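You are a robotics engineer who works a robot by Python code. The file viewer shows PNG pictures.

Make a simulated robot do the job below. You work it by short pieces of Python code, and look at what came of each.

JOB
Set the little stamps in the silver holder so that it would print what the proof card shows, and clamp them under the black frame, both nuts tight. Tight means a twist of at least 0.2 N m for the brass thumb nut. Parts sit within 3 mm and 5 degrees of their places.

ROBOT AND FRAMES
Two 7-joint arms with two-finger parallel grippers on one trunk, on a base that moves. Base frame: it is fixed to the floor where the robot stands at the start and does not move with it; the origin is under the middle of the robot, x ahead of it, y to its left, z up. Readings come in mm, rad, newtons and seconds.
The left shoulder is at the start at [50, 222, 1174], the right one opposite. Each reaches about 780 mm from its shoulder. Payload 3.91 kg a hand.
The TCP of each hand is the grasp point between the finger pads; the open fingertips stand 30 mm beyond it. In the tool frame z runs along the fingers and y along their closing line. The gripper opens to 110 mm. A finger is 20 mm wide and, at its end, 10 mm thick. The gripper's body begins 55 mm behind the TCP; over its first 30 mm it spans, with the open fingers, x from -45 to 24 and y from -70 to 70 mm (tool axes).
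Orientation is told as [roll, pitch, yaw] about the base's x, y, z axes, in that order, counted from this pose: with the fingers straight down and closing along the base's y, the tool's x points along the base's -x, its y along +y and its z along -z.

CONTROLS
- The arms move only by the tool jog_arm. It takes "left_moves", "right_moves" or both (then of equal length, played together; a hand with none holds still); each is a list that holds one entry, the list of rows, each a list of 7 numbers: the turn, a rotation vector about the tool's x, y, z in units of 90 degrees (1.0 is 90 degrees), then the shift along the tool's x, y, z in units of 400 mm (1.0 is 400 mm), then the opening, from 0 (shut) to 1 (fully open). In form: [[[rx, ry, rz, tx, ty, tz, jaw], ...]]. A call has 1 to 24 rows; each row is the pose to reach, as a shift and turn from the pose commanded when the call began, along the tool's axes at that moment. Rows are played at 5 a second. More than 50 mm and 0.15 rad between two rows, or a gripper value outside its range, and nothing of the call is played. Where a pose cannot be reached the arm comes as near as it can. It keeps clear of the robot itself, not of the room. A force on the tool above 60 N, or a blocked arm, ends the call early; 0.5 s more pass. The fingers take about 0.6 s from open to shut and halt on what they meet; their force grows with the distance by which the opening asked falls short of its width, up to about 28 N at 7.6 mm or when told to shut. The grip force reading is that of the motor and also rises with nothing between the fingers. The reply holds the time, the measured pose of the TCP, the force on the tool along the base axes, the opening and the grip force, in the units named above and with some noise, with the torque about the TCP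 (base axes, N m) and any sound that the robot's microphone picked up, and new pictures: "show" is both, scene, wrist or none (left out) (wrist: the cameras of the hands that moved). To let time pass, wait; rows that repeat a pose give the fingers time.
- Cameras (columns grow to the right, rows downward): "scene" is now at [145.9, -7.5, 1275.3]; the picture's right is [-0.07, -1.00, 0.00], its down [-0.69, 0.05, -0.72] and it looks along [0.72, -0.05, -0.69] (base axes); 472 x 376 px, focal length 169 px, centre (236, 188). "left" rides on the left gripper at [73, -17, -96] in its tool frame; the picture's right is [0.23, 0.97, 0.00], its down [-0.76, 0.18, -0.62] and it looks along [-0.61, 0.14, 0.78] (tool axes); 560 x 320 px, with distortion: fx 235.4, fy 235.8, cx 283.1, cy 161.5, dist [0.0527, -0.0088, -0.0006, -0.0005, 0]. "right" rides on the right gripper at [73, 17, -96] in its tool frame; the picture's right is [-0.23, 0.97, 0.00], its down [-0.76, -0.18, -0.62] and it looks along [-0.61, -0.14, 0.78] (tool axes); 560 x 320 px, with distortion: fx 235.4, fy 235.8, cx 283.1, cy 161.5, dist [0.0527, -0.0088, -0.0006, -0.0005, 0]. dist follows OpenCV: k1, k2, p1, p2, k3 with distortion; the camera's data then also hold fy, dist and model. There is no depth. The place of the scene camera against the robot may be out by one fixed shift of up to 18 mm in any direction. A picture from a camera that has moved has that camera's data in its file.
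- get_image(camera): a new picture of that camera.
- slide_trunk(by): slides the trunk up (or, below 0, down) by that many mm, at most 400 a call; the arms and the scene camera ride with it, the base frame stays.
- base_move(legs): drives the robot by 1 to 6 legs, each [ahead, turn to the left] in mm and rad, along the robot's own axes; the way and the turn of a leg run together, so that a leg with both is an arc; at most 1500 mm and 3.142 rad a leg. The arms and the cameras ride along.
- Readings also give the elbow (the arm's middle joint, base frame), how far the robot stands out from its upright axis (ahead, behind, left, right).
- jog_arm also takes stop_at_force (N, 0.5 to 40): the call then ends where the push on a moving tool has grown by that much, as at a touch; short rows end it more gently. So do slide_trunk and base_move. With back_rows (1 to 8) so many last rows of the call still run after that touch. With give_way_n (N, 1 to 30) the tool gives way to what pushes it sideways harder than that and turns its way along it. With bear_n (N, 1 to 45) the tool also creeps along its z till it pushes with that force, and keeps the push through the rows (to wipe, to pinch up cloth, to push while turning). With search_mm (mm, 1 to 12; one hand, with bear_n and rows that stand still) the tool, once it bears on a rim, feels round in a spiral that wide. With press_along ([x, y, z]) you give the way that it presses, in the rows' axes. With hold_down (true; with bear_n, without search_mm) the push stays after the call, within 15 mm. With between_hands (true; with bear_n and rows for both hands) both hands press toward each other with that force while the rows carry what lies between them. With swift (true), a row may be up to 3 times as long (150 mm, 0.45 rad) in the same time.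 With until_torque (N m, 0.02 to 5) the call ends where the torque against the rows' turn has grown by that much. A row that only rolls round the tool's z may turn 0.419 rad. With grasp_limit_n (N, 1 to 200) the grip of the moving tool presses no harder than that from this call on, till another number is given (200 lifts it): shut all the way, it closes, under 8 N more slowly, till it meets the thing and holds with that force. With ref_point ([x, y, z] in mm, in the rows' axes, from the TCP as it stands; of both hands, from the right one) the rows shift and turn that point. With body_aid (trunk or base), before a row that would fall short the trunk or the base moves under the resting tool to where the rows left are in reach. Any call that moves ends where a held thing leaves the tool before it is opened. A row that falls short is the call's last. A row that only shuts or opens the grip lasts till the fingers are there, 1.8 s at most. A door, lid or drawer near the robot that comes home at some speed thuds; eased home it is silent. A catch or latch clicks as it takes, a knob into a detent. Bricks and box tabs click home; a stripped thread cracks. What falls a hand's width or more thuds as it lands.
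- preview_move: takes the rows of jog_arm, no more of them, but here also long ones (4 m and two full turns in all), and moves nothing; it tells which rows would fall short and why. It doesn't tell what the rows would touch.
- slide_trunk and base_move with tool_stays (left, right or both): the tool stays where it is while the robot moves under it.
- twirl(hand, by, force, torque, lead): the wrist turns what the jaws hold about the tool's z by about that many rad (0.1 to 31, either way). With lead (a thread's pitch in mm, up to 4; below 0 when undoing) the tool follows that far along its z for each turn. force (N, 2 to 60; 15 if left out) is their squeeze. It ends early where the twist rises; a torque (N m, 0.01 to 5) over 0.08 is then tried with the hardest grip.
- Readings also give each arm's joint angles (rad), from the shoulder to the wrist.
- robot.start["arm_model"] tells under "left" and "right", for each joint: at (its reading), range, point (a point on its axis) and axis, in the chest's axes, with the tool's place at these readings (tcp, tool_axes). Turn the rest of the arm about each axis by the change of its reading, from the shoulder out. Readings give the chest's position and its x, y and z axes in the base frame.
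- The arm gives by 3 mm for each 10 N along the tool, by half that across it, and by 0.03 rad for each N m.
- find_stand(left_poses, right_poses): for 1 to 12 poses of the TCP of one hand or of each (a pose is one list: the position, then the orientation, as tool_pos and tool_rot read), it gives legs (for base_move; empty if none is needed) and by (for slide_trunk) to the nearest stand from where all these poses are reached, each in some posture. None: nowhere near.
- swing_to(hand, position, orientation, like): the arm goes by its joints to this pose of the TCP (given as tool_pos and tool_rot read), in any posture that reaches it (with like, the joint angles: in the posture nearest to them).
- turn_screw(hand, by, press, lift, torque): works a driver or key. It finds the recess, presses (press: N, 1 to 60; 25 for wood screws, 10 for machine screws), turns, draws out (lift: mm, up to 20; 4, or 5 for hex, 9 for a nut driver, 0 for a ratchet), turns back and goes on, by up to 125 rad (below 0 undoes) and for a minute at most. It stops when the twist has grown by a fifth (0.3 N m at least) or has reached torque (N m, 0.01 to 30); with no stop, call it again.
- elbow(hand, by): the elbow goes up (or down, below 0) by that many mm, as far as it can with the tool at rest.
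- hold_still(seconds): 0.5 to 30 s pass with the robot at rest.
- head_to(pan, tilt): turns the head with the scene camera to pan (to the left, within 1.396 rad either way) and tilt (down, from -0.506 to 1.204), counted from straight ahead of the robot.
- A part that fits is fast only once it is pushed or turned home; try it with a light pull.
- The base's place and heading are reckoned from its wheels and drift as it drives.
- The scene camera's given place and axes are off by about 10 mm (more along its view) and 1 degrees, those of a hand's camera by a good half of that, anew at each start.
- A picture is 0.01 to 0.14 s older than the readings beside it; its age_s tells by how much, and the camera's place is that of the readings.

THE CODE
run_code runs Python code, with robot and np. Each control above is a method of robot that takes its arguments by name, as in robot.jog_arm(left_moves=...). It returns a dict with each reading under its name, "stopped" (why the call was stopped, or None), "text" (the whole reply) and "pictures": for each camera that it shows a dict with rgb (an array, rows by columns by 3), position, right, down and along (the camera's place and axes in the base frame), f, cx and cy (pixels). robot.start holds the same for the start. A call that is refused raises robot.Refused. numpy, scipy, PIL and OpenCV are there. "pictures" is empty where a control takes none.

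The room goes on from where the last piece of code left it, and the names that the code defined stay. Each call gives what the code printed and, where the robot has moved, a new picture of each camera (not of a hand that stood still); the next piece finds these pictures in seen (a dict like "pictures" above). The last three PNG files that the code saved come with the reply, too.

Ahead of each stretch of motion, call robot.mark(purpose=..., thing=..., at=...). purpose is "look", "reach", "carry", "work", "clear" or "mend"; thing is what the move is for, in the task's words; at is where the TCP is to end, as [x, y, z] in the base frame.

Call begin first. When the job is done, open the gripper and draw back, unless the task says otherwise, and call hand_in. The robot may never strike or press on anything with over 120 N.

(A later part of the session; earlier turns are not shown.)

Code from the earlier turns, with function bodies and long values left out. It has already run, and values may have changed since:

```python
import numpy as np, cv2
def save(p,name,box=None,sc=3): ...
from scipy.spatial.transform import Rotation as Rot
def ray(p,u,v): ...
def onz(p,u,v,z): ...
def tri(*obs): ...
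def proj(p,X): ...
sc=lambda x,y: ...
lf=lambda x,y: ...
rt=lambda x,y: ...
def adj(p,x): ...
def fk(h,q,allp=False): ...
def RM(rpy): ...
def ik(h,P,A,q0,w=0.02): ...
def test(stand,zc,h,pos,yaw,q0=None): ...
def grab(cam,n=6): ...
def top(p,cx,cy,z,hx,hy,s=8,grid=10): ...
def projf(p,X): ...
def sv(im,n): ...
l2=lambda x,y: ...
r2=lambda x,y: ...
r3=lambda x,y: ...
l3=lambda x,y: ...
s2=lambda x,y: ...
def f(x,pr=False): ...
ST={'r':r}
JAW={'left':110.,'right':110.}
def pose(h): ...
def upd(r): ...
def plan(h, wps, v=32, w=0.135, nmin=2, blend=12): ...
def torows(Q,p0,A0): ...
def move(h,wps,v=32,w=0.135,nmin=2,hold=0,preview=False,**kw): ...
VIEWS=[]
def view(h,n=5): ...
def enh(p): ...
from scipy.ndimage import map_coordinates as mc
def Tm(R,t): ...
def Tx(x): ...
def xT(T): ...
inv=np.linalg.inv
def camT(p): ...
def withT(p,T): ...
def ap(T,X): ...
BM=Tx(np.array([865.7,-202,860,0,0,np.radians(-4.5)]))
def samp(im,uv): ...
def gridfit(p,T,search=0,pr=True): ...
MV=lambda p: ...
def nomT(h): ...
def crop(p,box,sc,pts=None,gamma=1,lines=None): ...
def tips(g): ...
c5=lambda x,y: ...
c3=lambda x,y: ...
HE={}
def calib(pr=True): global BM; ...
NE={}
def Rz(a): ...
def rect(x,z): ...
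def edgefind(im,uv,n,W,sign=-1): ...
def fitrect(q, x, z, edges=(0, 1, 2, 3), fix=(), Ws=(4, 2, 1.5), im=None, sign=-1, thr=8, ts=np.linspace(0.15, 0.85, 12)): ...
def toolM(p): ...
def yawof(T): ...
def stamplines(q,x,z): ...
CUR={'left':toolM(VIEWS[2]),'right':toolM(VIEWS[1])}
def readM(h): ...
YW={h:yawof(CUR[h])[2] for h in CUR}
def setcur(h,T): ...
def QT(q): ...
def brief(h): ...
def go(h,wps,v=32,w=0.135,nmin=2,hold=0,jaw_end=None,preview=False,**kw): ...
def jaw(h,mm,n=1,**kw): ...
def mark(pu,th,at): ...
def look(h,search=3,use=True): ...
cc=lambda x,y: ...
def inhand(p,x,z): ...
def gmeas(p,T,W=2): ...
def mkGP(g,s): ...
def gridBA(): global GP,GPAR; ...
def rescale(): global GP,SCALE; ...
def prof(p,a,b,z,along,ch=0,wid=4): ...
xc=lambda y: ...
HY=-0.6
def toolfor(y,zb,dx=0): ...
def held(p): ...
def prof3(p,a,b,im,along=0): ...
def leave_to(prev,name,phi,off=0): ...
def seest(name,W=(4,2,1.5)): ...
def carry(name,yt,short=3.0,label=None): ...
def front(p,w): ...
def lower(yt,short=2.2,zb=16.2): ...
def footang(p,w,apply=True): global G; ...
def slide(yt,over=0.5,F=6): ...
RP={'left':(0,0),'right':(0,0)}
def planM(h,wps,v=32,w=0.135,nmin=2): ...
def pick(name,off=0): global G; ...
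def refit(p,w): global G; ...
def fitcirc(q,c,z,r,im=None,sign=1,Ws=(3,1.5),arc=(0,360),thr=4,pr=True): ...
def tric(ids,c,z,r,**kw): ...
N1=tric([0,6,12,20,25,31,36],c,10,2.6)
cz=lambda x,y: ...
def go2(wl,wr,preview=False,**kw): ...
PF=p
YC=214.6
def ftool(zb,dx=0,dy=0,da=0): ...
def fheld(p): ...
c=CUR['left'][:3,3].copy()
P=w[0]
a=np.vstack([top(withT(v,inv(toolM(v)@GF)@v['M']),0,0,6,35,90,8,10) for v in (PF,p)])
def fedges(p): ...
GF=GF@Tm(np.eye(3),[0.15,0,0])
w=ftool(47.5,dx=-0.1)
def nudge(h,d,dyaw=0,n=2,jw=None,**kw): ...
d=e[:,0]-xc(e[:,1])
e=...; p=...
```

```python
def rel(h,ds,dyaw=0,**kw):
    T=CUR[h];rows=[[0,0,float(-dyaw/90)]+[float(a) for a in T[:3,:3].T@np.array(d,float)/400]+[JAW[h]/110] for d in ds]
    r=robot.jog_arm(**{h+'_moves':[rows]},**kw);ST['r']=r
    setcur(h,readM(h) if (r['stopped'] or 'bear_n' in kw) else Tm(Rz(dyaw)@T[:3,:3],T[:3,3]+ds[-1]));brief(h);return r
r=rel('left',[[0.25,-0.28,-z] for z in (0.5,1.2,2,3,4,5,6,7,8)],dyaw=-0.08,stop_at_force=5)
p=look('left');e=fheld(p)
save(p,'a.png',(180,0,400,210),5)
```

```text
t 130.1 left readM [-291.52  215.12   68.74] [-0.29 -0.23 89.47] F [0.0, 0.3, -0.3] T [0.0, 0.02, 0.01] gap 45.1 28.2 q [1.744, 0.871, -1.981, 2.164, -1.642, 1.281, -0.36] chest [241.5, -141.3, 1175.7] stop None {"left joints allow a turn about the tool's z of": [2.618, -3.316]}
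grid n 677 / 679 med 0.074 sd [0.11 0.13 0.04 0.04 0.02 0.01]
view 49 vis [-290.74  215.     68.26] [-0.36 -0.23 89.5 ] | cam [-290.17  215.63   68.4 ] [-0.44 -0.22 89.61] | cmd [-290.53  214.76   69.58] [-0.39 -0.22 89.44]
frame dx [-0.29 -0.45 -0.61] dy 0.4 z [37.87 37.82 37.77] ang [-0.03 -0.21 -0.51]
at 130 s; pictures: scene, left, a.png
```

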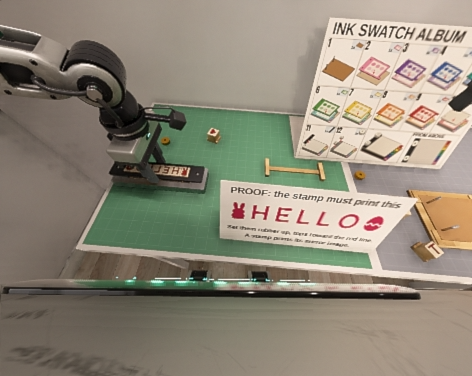

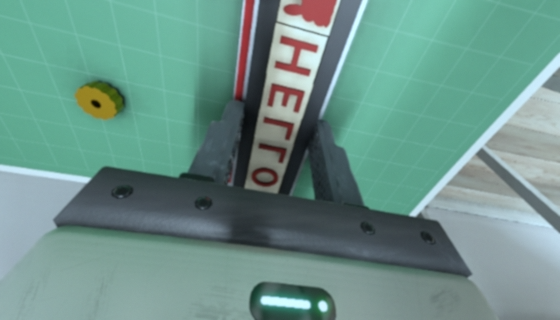

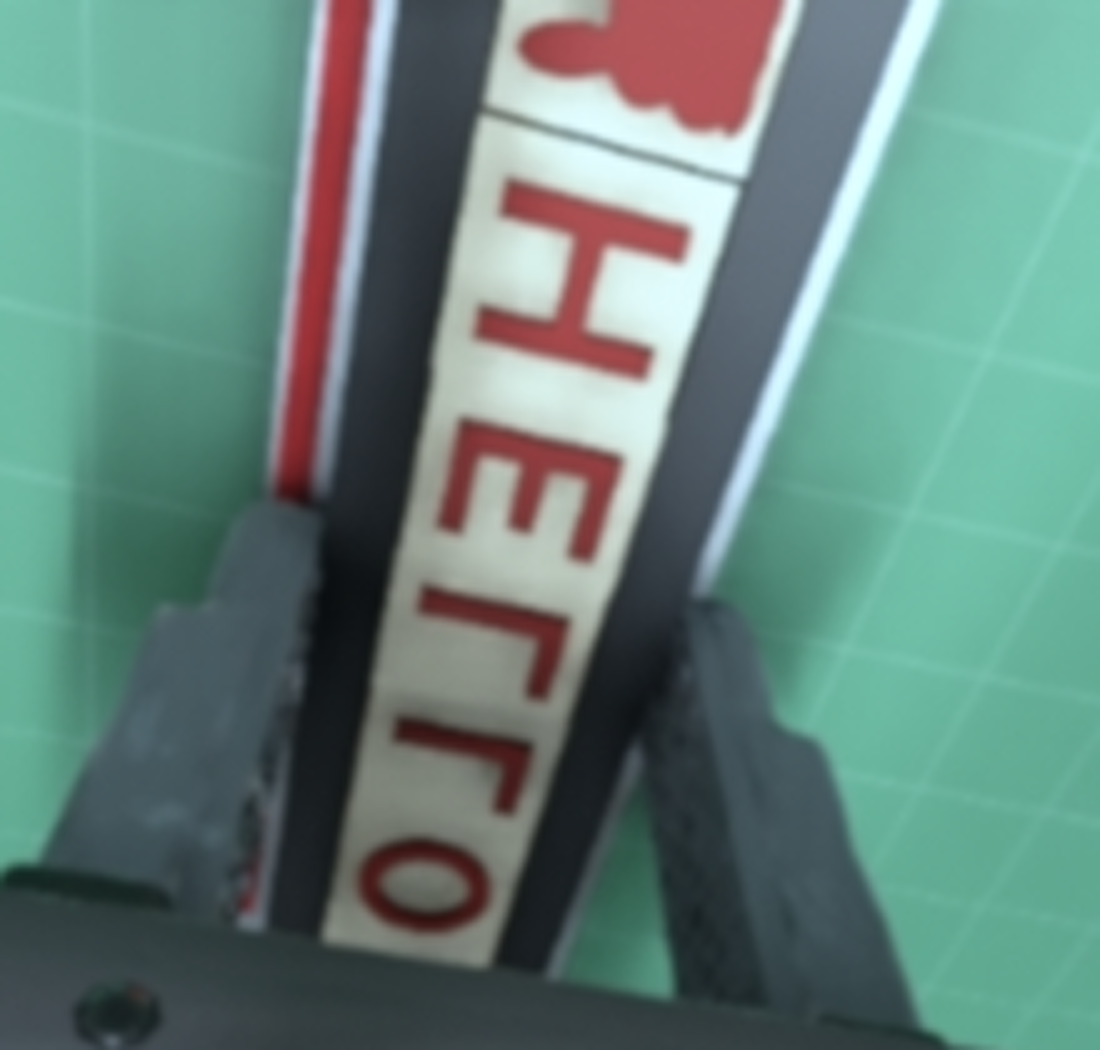

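```python
r=rel('left',[[0.1,-0.1,-z] for z in (1.5,4,7,10,12.5,14,15,15.8,16.5,17)],stop_at_force=5)
p=look('left');e=fheld(p);fedges(p)
save(p,'a.png',(180,0,400,210),5)
save(grab('scene'),'b.png',(95,125,225,205),10)
```

```text
t 132.7 left readM [-290.5   214.8    55.04] [-0.46 -0.23 89.47] F [0.3, -1.1, 0.1] T [0.0, 0.03, -0.02] gap 45.1 28.2 q [1.709, 0.862, -1.995, 2.154, -1.681, 1.257, -0.353] chest [241.4, -141.3, 1175.7] stop stopped in row 10 (left hand): the force on the tool changed by as much as was asked; the commanded pose now lies on the row's line, as far along as the tool got {"left joints allow a turn about the tool's z of": [2.618, -3.316], 'stopped in row 10 (left hand)': "the force on the tool changed by as much as was asked; the commanded pose now lies on the row's line, as far along as the tool got"}
grid n 620 / 620 med 0.081 sd [0.1  0.13 0.04 0.04 0.02 0.01]
view 50 vis [-290.68  214.9    54.26] [-0.37 -0.23 89.5 ] | cam [-290.72  215.59   54.42] [-0.28 -0.21 89.52] | cmd [-290.5   214.8    55.04] [-0.46 -0.23 89.47]
frame dx [-0.22 -0.39 -0.55] dy 0.3 z [23.85 23.81 23.78] ang [-0.02 -0.21 -0.5 ]
-60 [(25.7, 133), (22.7, -129), (14.5, -6), (13.2, 130), (10.6, -46), (-11.6, 15), (-13.1, -14), (-14.9, 90), (-17.0, -120), (-23.1, 127)]
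-45 [(25.9, 115), (22.6, -110), (15.1, -7), (13.6, 122), (-13.0, 55), (-16.7, -117), (-23.0, 115)]
-25 [(25.9, 77), (22.7, -80), (13.3, 107), (-17.1, -113), (-22.9, 94)]
35 [(26.4, 12), (22.7, -32), (13.6, 54), (-12.8, 47), (-17.0, -48), (-22.9, 31)]
50 [(26.5, 10), (22.8, -33), (13.7, 48), (-17.0, -54), (-22.9, 33)]
at 133 s; pictures: scene, left, a.png, b.png
```

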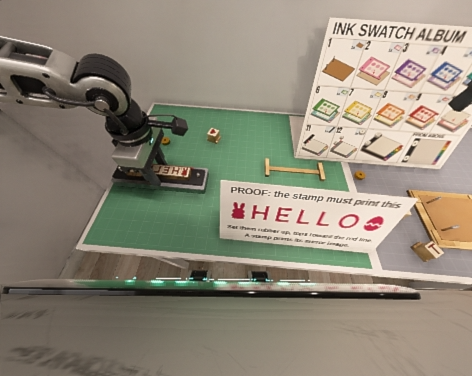

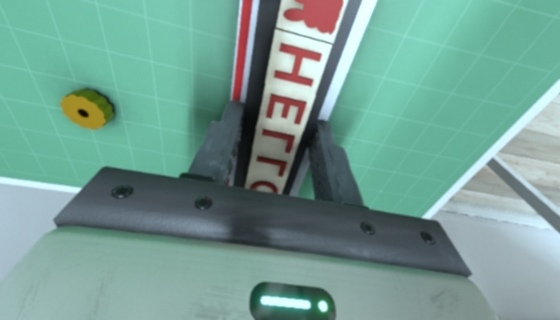

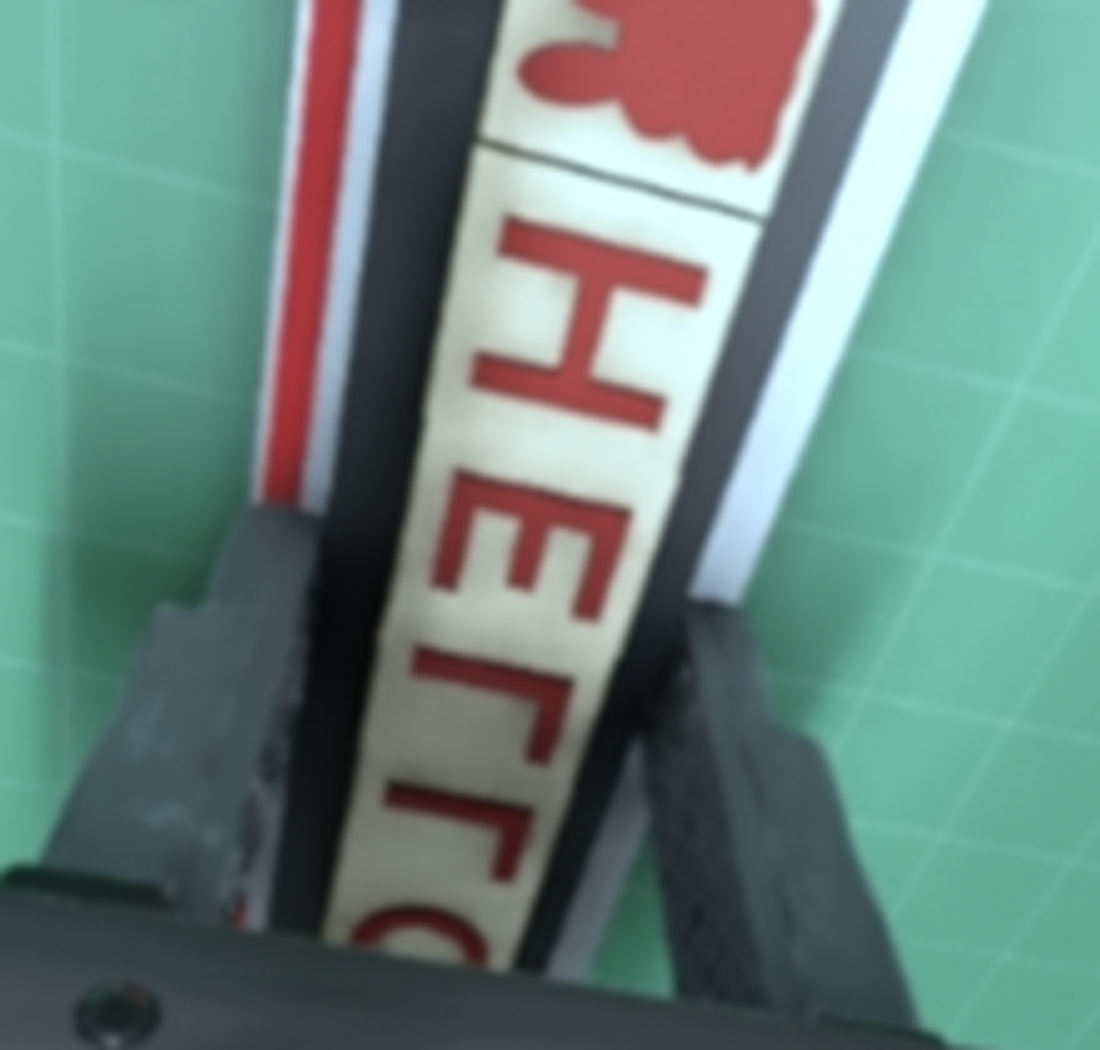

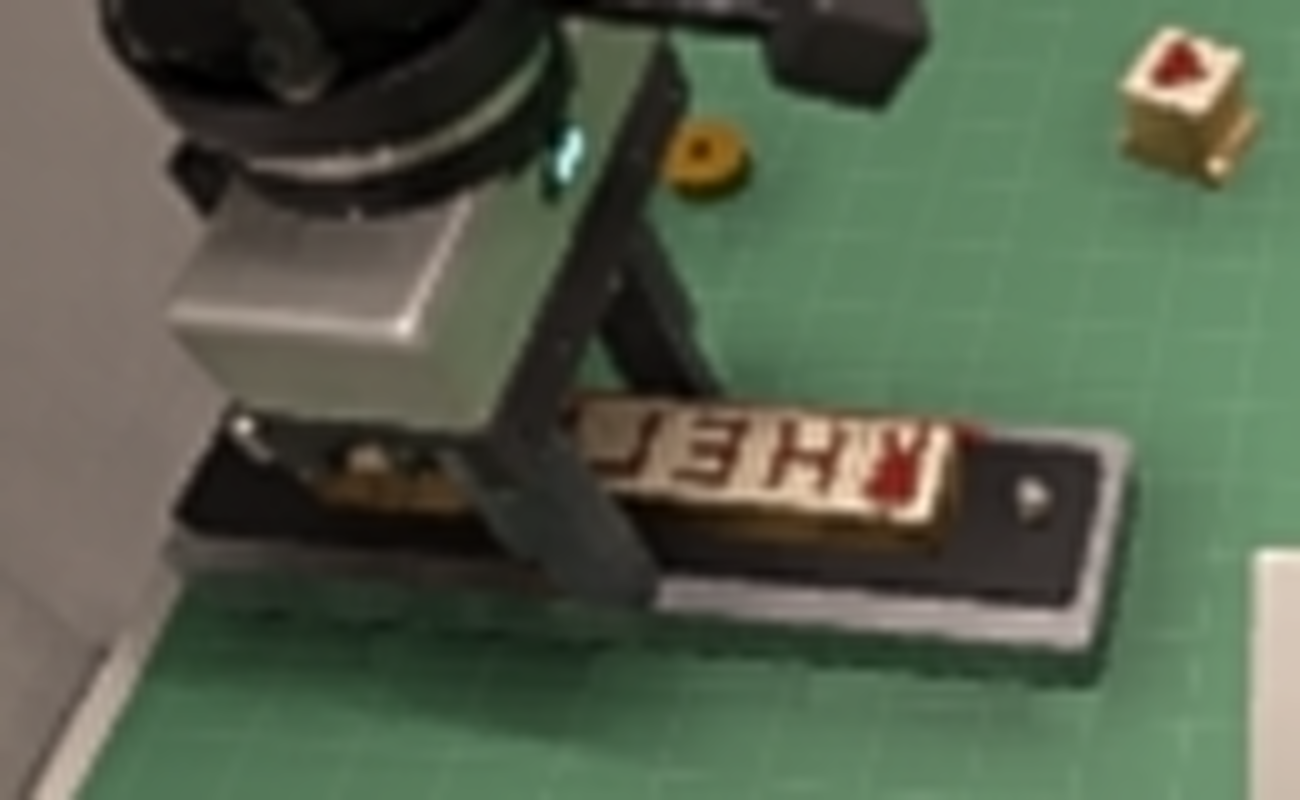

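```python
def lobes(q,c,z,R=12.6):
    a=np.radians(np.arange(0,360,2.));im=q['rgb'].astype(np.float32);yel=im[...,0]-im[...,2]
    v=0
    for rr in (R-.3,R,R+.3):
        uv=projf(q,np.c_[c[0]+rr*np.cos(a),c[1]+rr*np.sin(a),np.full(len(a),z)]);v=v+mc(yel,[uv[:,1],uv[:,0]],order=3)
    F={k:(v*np.exp(1j*k*a)).mean() for k in range(8,20)};k=max(F,key=lambda k:abs(F[k]))
    ph=np.degrees(np.angle(F[k]))/k;print('lobes',k,'phase',round(ph,1),'amp',round(abs(F[k]),1));return k,ph
for i in (0,6,46,50): k,ph=lobes(MV(VIEWS[i]),N1,14)
k,ph=lobes(MV(VIEWS[6]),N1,14)
phi=ph+180/k+90;phi+=360/k*round((112-phi)/(360/k));print(phi)
OFF=4.0
RP['left']=(0,0)
c=CUR['left'][:3,3].copy();Pn=np.array([N1[0],N1[1],33.5])-RM([0,0,np.radians(phi)])[:,0]*OFF
mark('clear','black frame',[c[0],c[1],90]);jaw('left',58)
mark('reach','brass thumb nut',Pn)
go('left',[([c[0],c[1],86],YW['left'],58,14),([c[0]+15,c[1]+3,98],92,56),([Pn[0]-30,Pn[1]-5,92],phi-3,46),([Pn[0],Pn[1],64],phi,44,18)])
p=look('left',4.5);n=fitcirc(MV(p),N1,14,2.9);fitcirc(MV(p),N1,14,12.8,sign=-1);lobes(MV(p),n,14)
save(p,'a.png')
```

```text
lobes 12 phase 13.3 amp 1.8
lobes 12 phase 14.2 amp 21.3
lobes 12 phase 14.3 amp 17.4
lobes 12 phase 14.3 amp 19.6
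lobes 12 phase 14.2 amp 21.3
119.17231603786803
t 133.2 left readM [-290.5   214.8    55.14] [-0.29 -0.23 89.52] F [0.2, -0.5, 0.0] T [-0.02, 0.03, -0.01] gap 58.1 0.1 q [1.709, 0.862, -1.995, 2.152, -1.681, 1.257, -0.353] chest [241.4, -141.3, 1175.7] stop None {'left_mean force': [0.16, 0.19, 0.25], 'right_mean force': [-0.34, -0.2, 0.14], "left joints allow a turn about the tool's z of": [2.618, -3.316]}
t 135.9 left readM [-161.94  245.74   62.94] [  0.4    0.   119.09] F [0.0, 0.7, 0.8] T [-0.02, 0.04, -0.01] gap 44.2 0.1 q [1.674, 0.703, -1.923, 1.587, -1.491, 1.285, -0.265] chest [241.3, -141.1, 1176.0] stop None {"left joints allow a turn about the tool's z of": [2.618, -3.316]}
grid n 562 / 602 med 0.066 sd [0.12 0.14 0.07 0.05 0.03 0.02]
view 51 vis [-161.82  246.16   62.85] [  0.26  -0.05 119.19] | cam [-161.86  246.61   63.12] [  0.33   0.02 119.22] | cmd [-163.28  247.31   64.  ] [  0.     0.   119.17]
circ [-161.31  243.72    2.81] 36 0.02
circ [-161.36  243.71   13.  ] 36 0.2
lobes 12 phase 14.4 amp 15.3
at 136 s; pictures: scene, left, a.png
```

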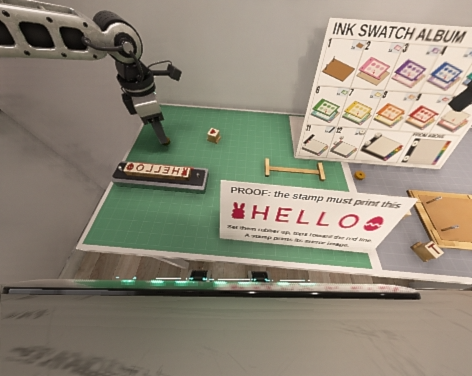

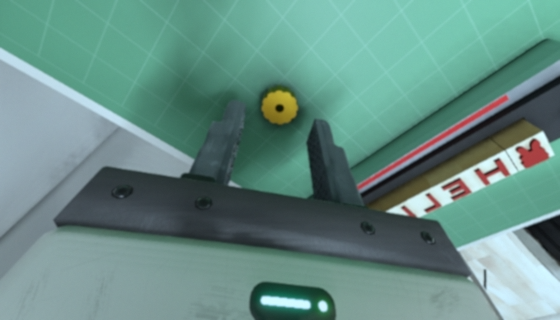

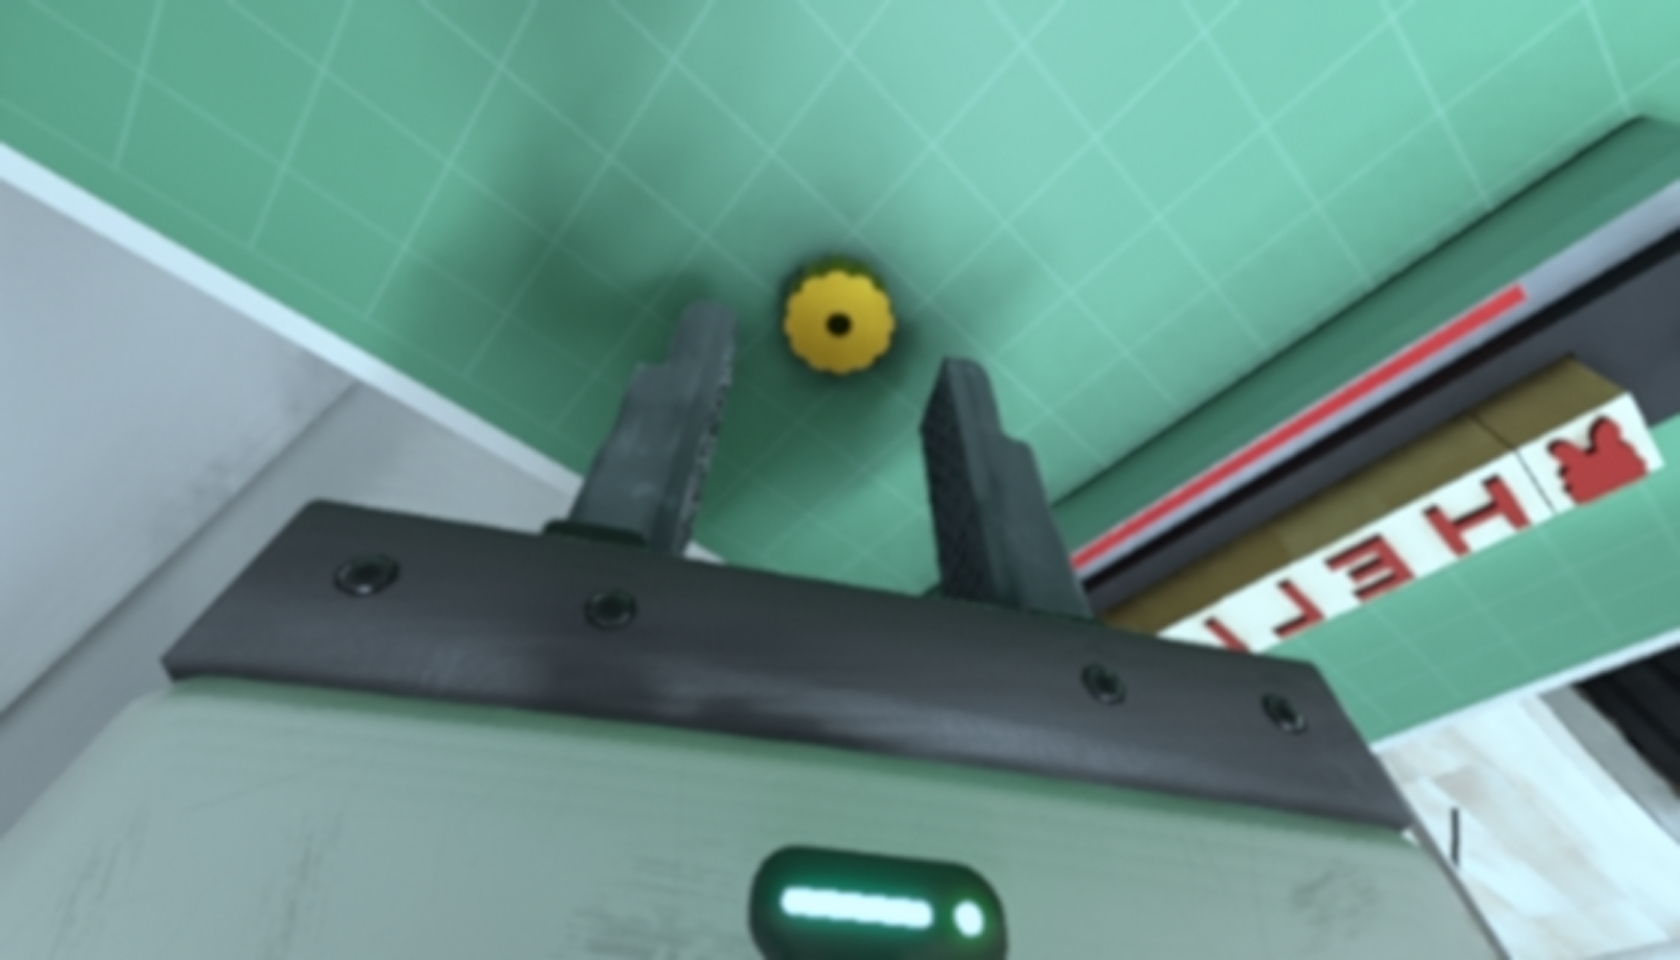

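```python
im=p['rgb'][...,1].astype(np.float32)
for y in (140,200,250): print(y,prof3(p,[xc(y)+22.6,y,20],[xc(y)+22.6,y,33],im,2))
N1=np.array([n[0],n[1],14.]);phi=119.4
Pn=np.array([N1[0],N1[1],35])-RM([0,0,np.radians(phi)])[:,0]*OFF
r=go('left',[(Pn,phi,38)],v=12,stop_at_force=6);assert not r['stopped']
r=jaw('left',0,grasp_limit_n=20)
p=look('left');n=fitcirc(MV(p),N1,14,2.9);save(p,'b.png',(200,50,360,180),6)
GN_=inv(toolM(p))@Tm(np.eye(3),[n[0],n[1],0]);print(GN_[:3,3]);assert 23<r['left_finger_gap']<27
SL=np.array([xc(312.6),312.6]);SR=np.array([-291.2,116.6])
def ntool(S_,zb,phi,g):
    A=RM([0,0,np.radians(phi)]);return np.array([S_[0],S_[1],zb])-A@g
gN=GN_[:3,3].copy()
c=CUR['left'][:3,3].copy();P=ntool(SL,62,phi,gN)
mark('carry','brass thumb nut',ntool(SL,40,phi,gN))
go('left',[([c[0],c[1],62],phi,0,18),([c[0]-25,c[1]+18,104],phi,0),(P+[18,0,12],phi,0),(P+[-3,7,0],phi,0,14)])
p=look('left',4.5);save(p,'a.png',(180,20,400,200),6)
sv(top(MV(p),SL[0],SL[1],42,25,25,16,5),'c.png')
```

```text
140 [(24.62, -52), (29.69, 25)]
200 [(24.82, -59), (29.84, 18)]
250 [(24.57, -41), (29.59, 14)]
t 137.7 left readM [-163.55  248.43   34.74] [ -0.     0.06 119.2 ] F [0.3, 0.0, -0.3] T [0.03, 0.02, 0.02] gap 37.9 0.0 q [1.62, 0.7, -1.941, 1.578, -1.534, 1.23, -0.26] chest [241.4, -141.3, 1176.0] stop None {"left joints allow a turn about the tool's z of": [2.618, -3.316]}
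t 138.4 left readM [-163.55  248.43   34.54] [ -0.     0.06 119.2 ] F [0.0, -0.3, 0.0] T [-0.01, -0.02, -0.02] gap 24.7 17.6 q [1.62, 0.7, -1.941, 1.578, -1.534, 1.229, -0.26] chest [241.4, -141.3, 1176.0] stop None {'left_mean force': [0.13, 0.23, 0.22], 'right_mean force': [0.16, -0.04, -0.02], "left joints allow a turn about the tool's z of": [2.618, -3.316]}
grid n 475 / 528 med 0.069 sd [0.09 0.11 0.05 0.04 0.02 0.02]
view 52 vis [-163.84  247.78   34.61] [ -0.07   0.08 119.14] | cam [-164.78  248.06   34.13] [ -0.05   0.15 119.11] | cmd [-163.28  247.21   35.  ] [  0.    0.  119.4]
circ [-161.57  243.57    2.9 ] 36 0.02
[ 4.73  0.11 34.62]
t 141.1 left readM [-295.11  322.35   97.83] [ -0.     0.06 119.2 ] F [-0.4, 0.0, -0.5] T [0.01, -0.03, -0.01] gap 24.7 18.1 q [1.817, 1.237, -1.957, 2.147, -1.587, 1.398, -0.23] chest [241.4, -141.3, 1176.2] stop None {"left joints allow a turn about the tool's z of": [2.793, -3.142]}
grid n 310 / 310 med 0.042 sd [0.3  0.42 0.29 0.1  0.07 0.05]
view 53 vis [-294.32  322.69   97.  ] [ -0.07   0.07 119.17] | cam [-294.41  322.71   96.98] [ -0.04   0.12 119.17] | cmd [-294.3   323.77   96.62] [  0.    0.  119.4]
at 141 s; pictures: scene, left, b.png, a.png, c.png
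```

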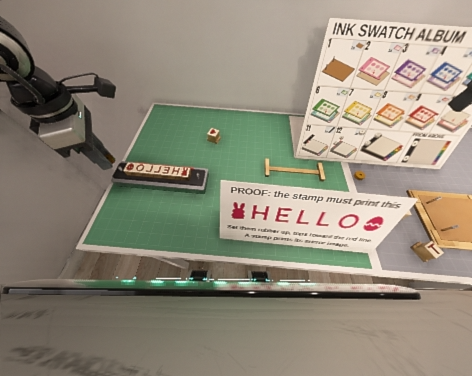

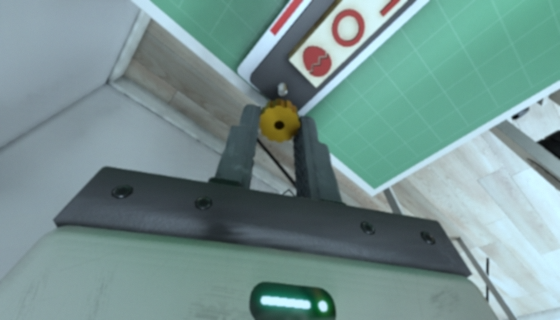

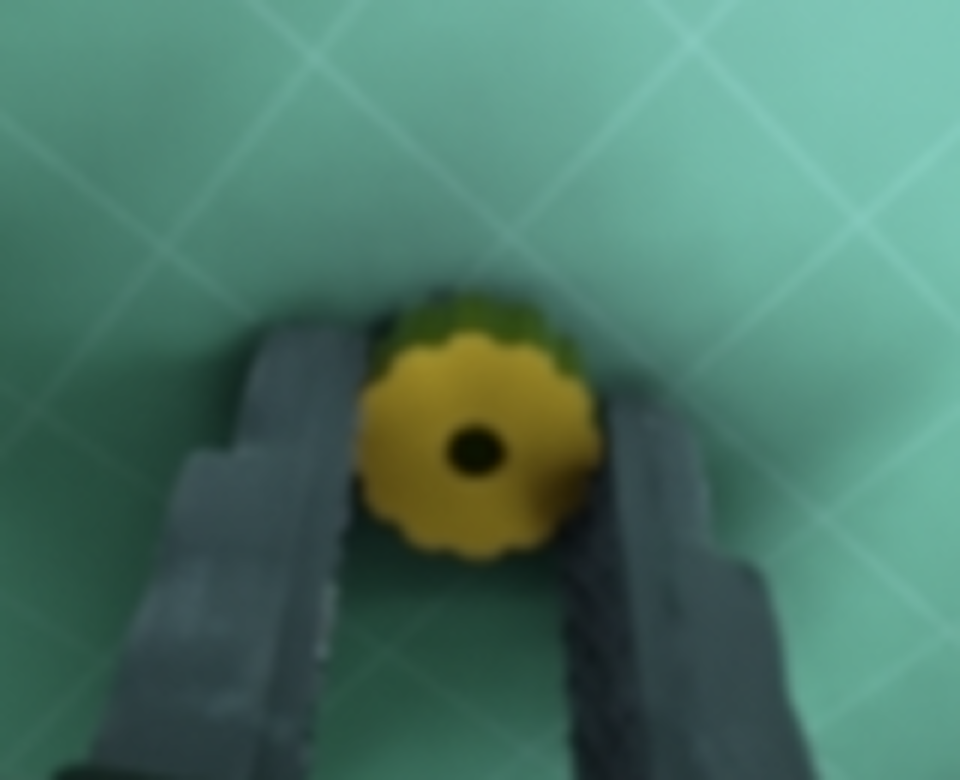

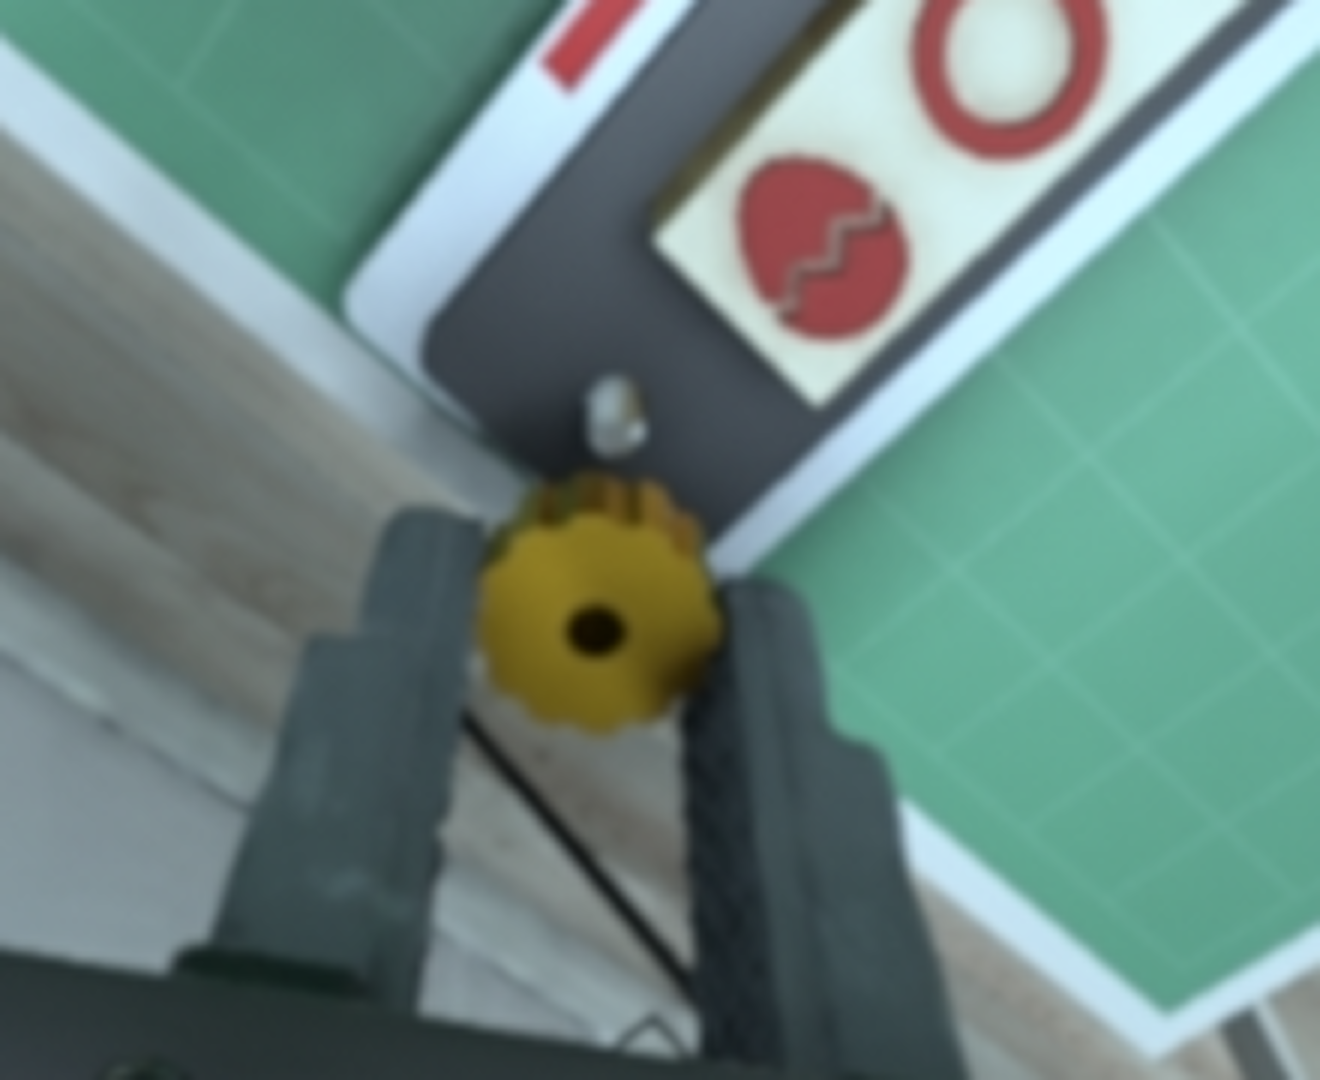

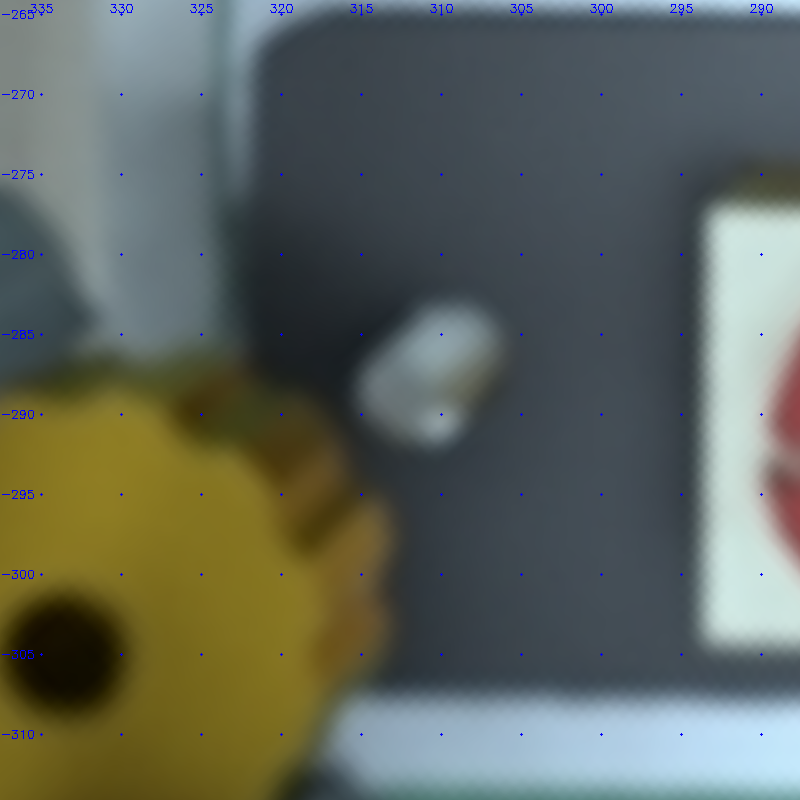

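```python
SL=np.array([-289.1,312.7])
def nheld(p,S_,g):
    T=toolM(p);c=ap(T,g);n=fitcirc(MV(p),c,c[2]+14,2.9,pr=False);print('nut',c[:2]-S_,'z',c[2].round(2),'seen',n[:2]-S_,n[2].round(2));return c
go('left',[(ntool(SL,52,phi,gN),phi,0,10),(ntool(SL,44,phi,gN),phi,0,5)])
p=look('left');c=nheld(p,SL,gN)
d=(SL-c[:2])*0.8
r=rel('left',[[d[0],d[1],-z] for z in (0.3,1,2,3.2,4.4,5.6,6.8,8,9.2,10.4,11.6,12.8,14)],stop_at_force=4)
p=look('left');c=nheld(p,SL,gN);save(p,'a.png',(180,20,400,200),6)
```

```text
t 142.4 left readM [-291.58  318.     78.93] [ -0.11   0.17 119.72] F [-0.7, 1.0, -0.4] T [0.02, 0.02, 0.0] gap 24.7 17.4 q [1.772, 1.21, -1.97, 2.135, -1.627, 1.351, -0.199] chest [241.4, -141.2, 1176.2] stop None {"left joints allow a turn about the tool's z of": [2.793, -3.142]}
grid n 328 / 328 med 0.053 sd [0.26 0.3  0.25 0.08 0.07 0.04]
view 54 vis [-291.43  317.51   79.25] [ -0.13   0.06 119.63] | cam [-292.12  318.41   79.32] [ -0.04   0.08 119.69] | cmd [-291.33  316.87   78.62] [  0.    0.  119.4]
nut [-0.    0.66] z 44.63 seen [0.02 0.65] 2.85
t 145.4 left readM [-290.66  317.77   68.53] [ -0.     0.17 119.72] F [0.1, 0.5, -0.6] T [0.02, 0.03, -0.02] gap 24.7 17.5 q [1.744, 1.203, -1.979, 2.128, -1.649, 1.325, -0.194] chest [241.4, -141.3, 1176.2] stop stopped in row 12 (left hand): the force on the tool changed by as much as was asked; the commanded pose now lies on the row's line, as far along as the tool got {"left joints allow a turn about the tool's z of": [2.793, -3.142], 'stopped in row 12 (left hand)': "the force on the tool changed by as much as was asked; the commanded pose now lies on the row's line, as far along as the tool got"}
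grid n 322 / 322 med 0.049 sd [0.24 0.28 0.22 0.08 0.06 0.04]
view 55 vis [-291.56  316.9    68.52] [ -0.1    0.07 119.64] | cam [-290.97  317.1    68.71] [ -0.05   0.09 119.55] | cmd [-290.66  317.77   68.53] [ -0.     0.17 119.72]
nut [-0.14  0.03] z 33.9 seen [-0.02 -0.07] 2.93
at 145 s; pictures: scene, left, a.png
```

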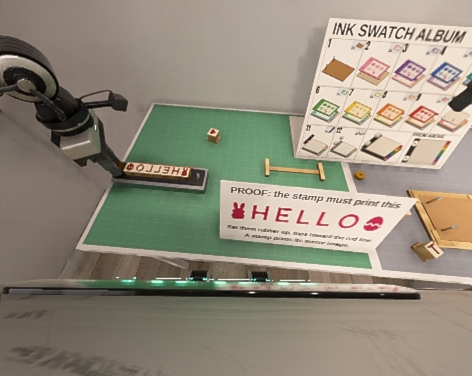

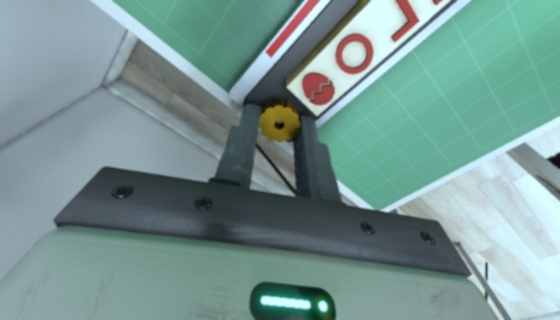

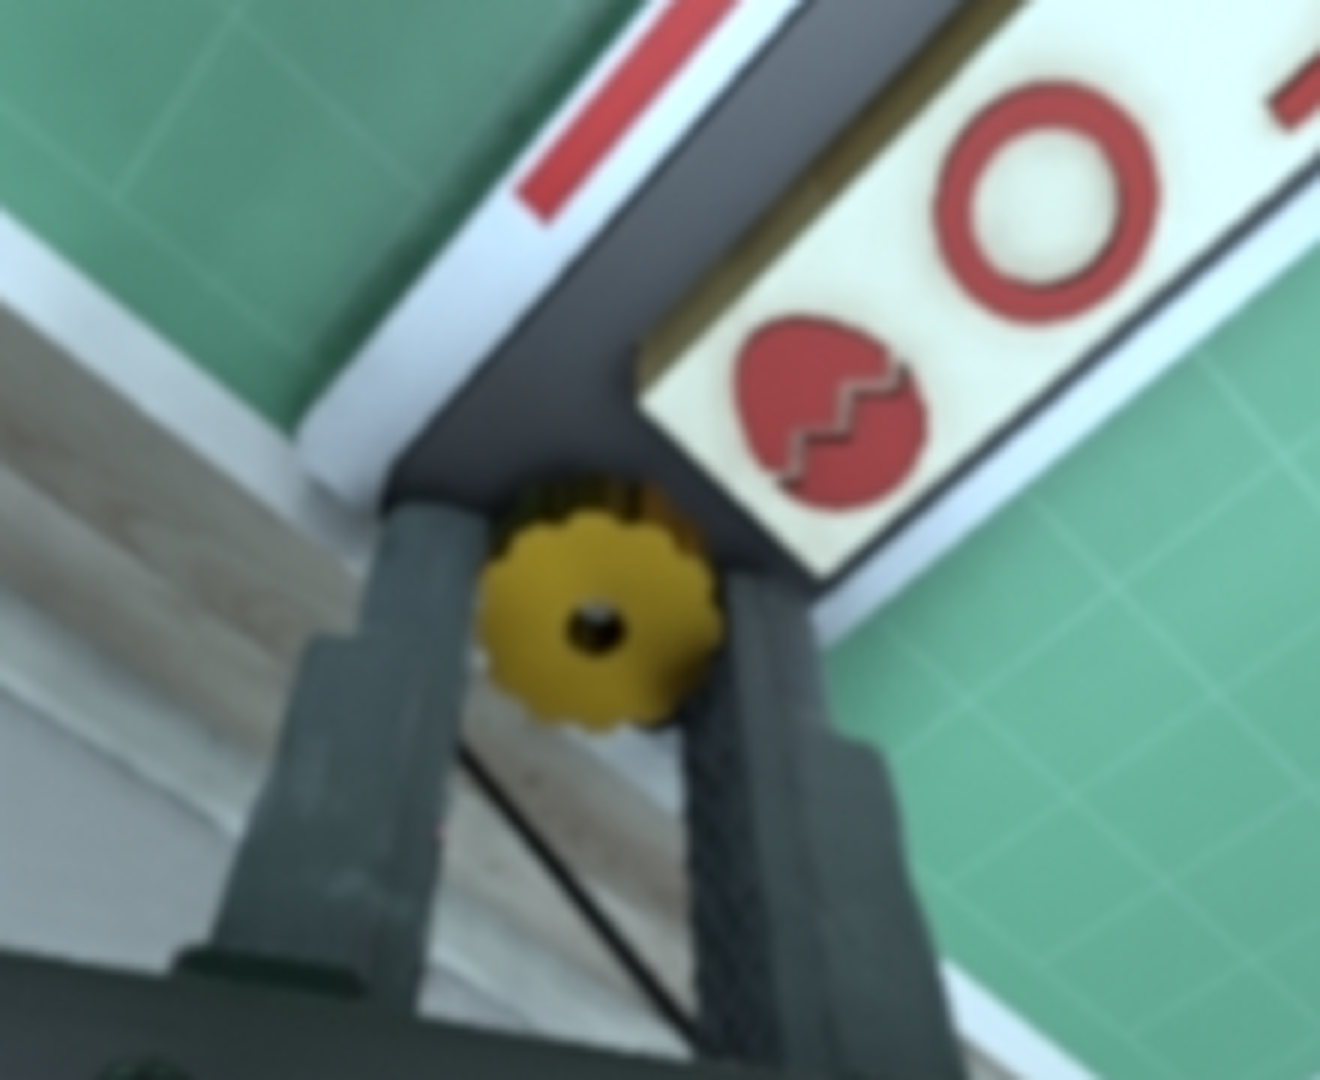

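```python
def playQ(h,Q,**kw):
    T=CUR[h];r=robot.jog_arm(**{h+'_moves':[torows(np.array(Q),T[:3,3],T[:3,:3])]},**kw);ST['r']=r
    YW[h]=Q[-1][3];JAW[h]=Q[-1][4];setcur(h,QT(np.array(Q[-1])))
    if r['stopped']: setcur(h,readM(h))
    return r
def nq(S_,zb,phi,g,j): return np.r_[ntool(S_,zb,phi,g),phi,j,0,0]
def quiet(h,n=3):
    p=view(h,n);VIEWS.pop();gridfit(p,inv(BM)@camT(p)@inv(NE[h])@HE[h],3,pr=False);return p
def nutz(p,S_,z0):
    q=MV(p);n=fitcirc(q,S_,z0+14,2.9,pr=False,im=q['rgb'][...,0].astype(np.float32)-q['rgb'][...,2]);o=q['position'];d=np.array([n[0],n[1],z0+14])-o
    t=((S_-o[:2])@d[:2])/(d[:2]@d[:2]);return o[2]+t*d[2]-14
NUT={'left':dict(S=SL,g=np.array([gN[0],0,gN[2]]),mid=89.4,zb=33.0,z=33.7,turned=0)}
def turn(h,dz=0.2,tq=0.12,step=19,end=None):
    N=NUT[h];a=YW[h];b=N['mid']-37 if end is None else end;n=int(np.ceil((a-b)/step));z0=ap(CUR[h],N['g'])[2];N['zb']-=dz
    r=playQ(h,[nq(N['S'],z0+(N['zb']-z0)*k/n,a+(b-a)*k/n,N['g'],0) for k in range(1,n+1)],until_torque=tq)
    N['turned']+=a-YW[h];return r
def regrip(h,dz=0,to=None,**kw):
    N=NUT[h];a=YW[h];b=N['mid']+37 if to is None else to;n=max(1,int(np.ceil((b-a)/19)));T=CUR[h];N['zb']+=dz
    Q=[np.r_[T[:3,3],a,34,np.radians(yawof(T)[:2])]]+[nq(N['S'],N['zb'],a+(b-a)*k/n,N['g'],34) for k in range(1,n+1)]+[nq(N['S'],N['zb'],b,N['g'],34),nq(N['S'],N['zb'],b,N['g'],0)]
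    return playQ(h,Q,**kw)
def nrep(h,r):
    N=NUT[h];p=quiet(h);T=toolM(p);N['z']=nutz(p,N['S'],N['z']);N['p']=p
    print('t',r['t'],'turned',round(N['turned']),'nut z %.2f'%N['z'],'tool err',T[:3,3]-CUR[h][:3,3],'yaw %.1f'%yawof(T)[2],'F',r[h+'_contact_force'],'T',r[h+'_torque'],'gap',r[h+'_finger_gap'],r['stopped'],[(k,v) for k,v in r.items() if 'sound' in k or 'heard' in k])
    if r['stopped']: setcur(h,T)
    return p
mark('work','brass thumb nut',ntool(SL,29.6,89.4,gN))
r=turn('left');p=nrep('left',r);save(p,'a.png',(180,20,400,200),5)
```

```text
t 146.7 turned 67 nut z 33.01 tool err [0.05 0.06 0.94] yaw 52.5 F [-0.6, 0.3, 1.4] T [0.0, 0.06, 0.03] gap 24.7 None []
at 147 s; pictures: scene, left, a.png
```

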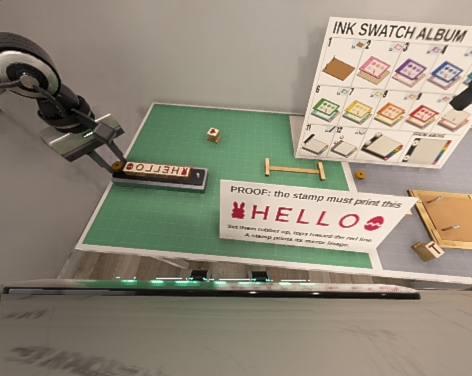

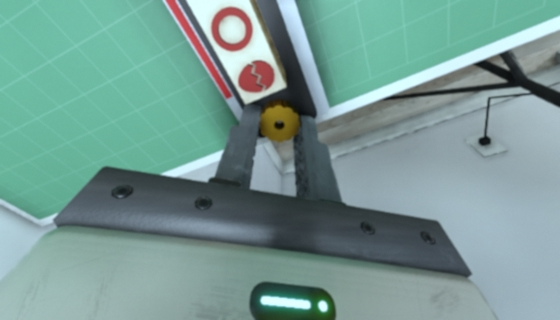

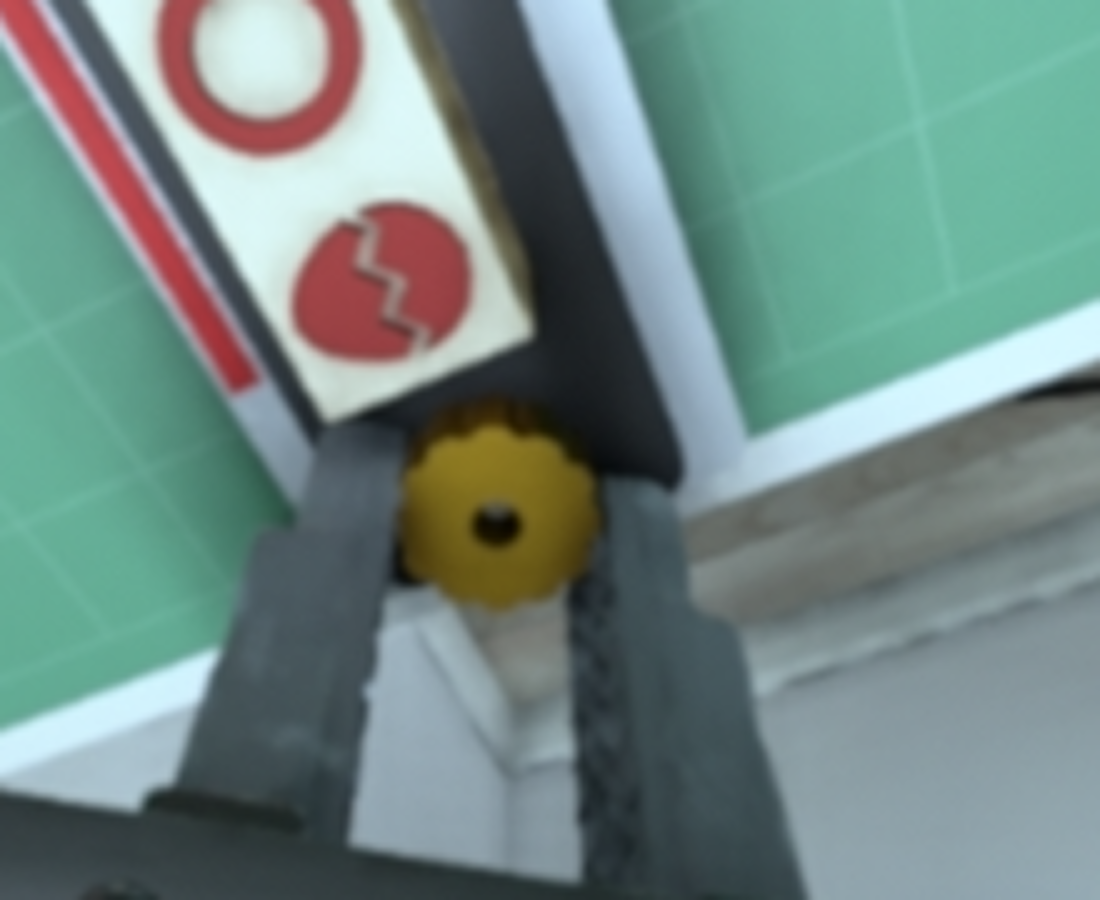

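```python
for i in range(5):
    r=regrip('left',grasp_limit_n=12)
    if r['stopped'] or not 23<r['left_finger_gap']<27: print('regrip',r['text']);break
    r=turn('left');p=nrep('left',r)
    if r['stopped'] or np.linalg.norm(r['left_contact_force'])>8: break
save(p,'a.png',(180,20,400,200),5)
```

```text
t 150.3 turned 141 nut z 33.11 tool err [ 0.16 -0.16 -0.35] yaw 52.7 F [1.3, -1.3, 0.7] T [0.0, 0.0, -0.02] gap 24.1 None []
t 153.9 turned 215 nut z 33.04 tool err [ 0.7   0.53 -0.98] yaw 52.7 F [0.6, 0.1, -0.1] T [-0.01, 0.01, 0.05] gap 24.6 None []
t 157.7 turned 289 nut z 32.89 tool err [ 1.01  1.01 -0.86] yaw 52.5 F [1.8, 0.9, -0.1] T [0.03, -0.04, 0.05] gap 24.4 None []
t 161.6 turned 363 nut z 32.81 tool err [ 0.39  0.14 -0.64] yaw 52.3 F [0.9, -1.3, 0.1] T [0.0, 0.0, 0.05] gap 24.6 None []
t 165.5 turned 437 nut z 32.39 tool err [ 0.5   0.64 -0.75] yaw 52.4 F [3.2, 0.0, -0.3] T [0.07, -0.02, -0.01] gap 24.0 None []
at 165 s; pictures: scene, a.png
```

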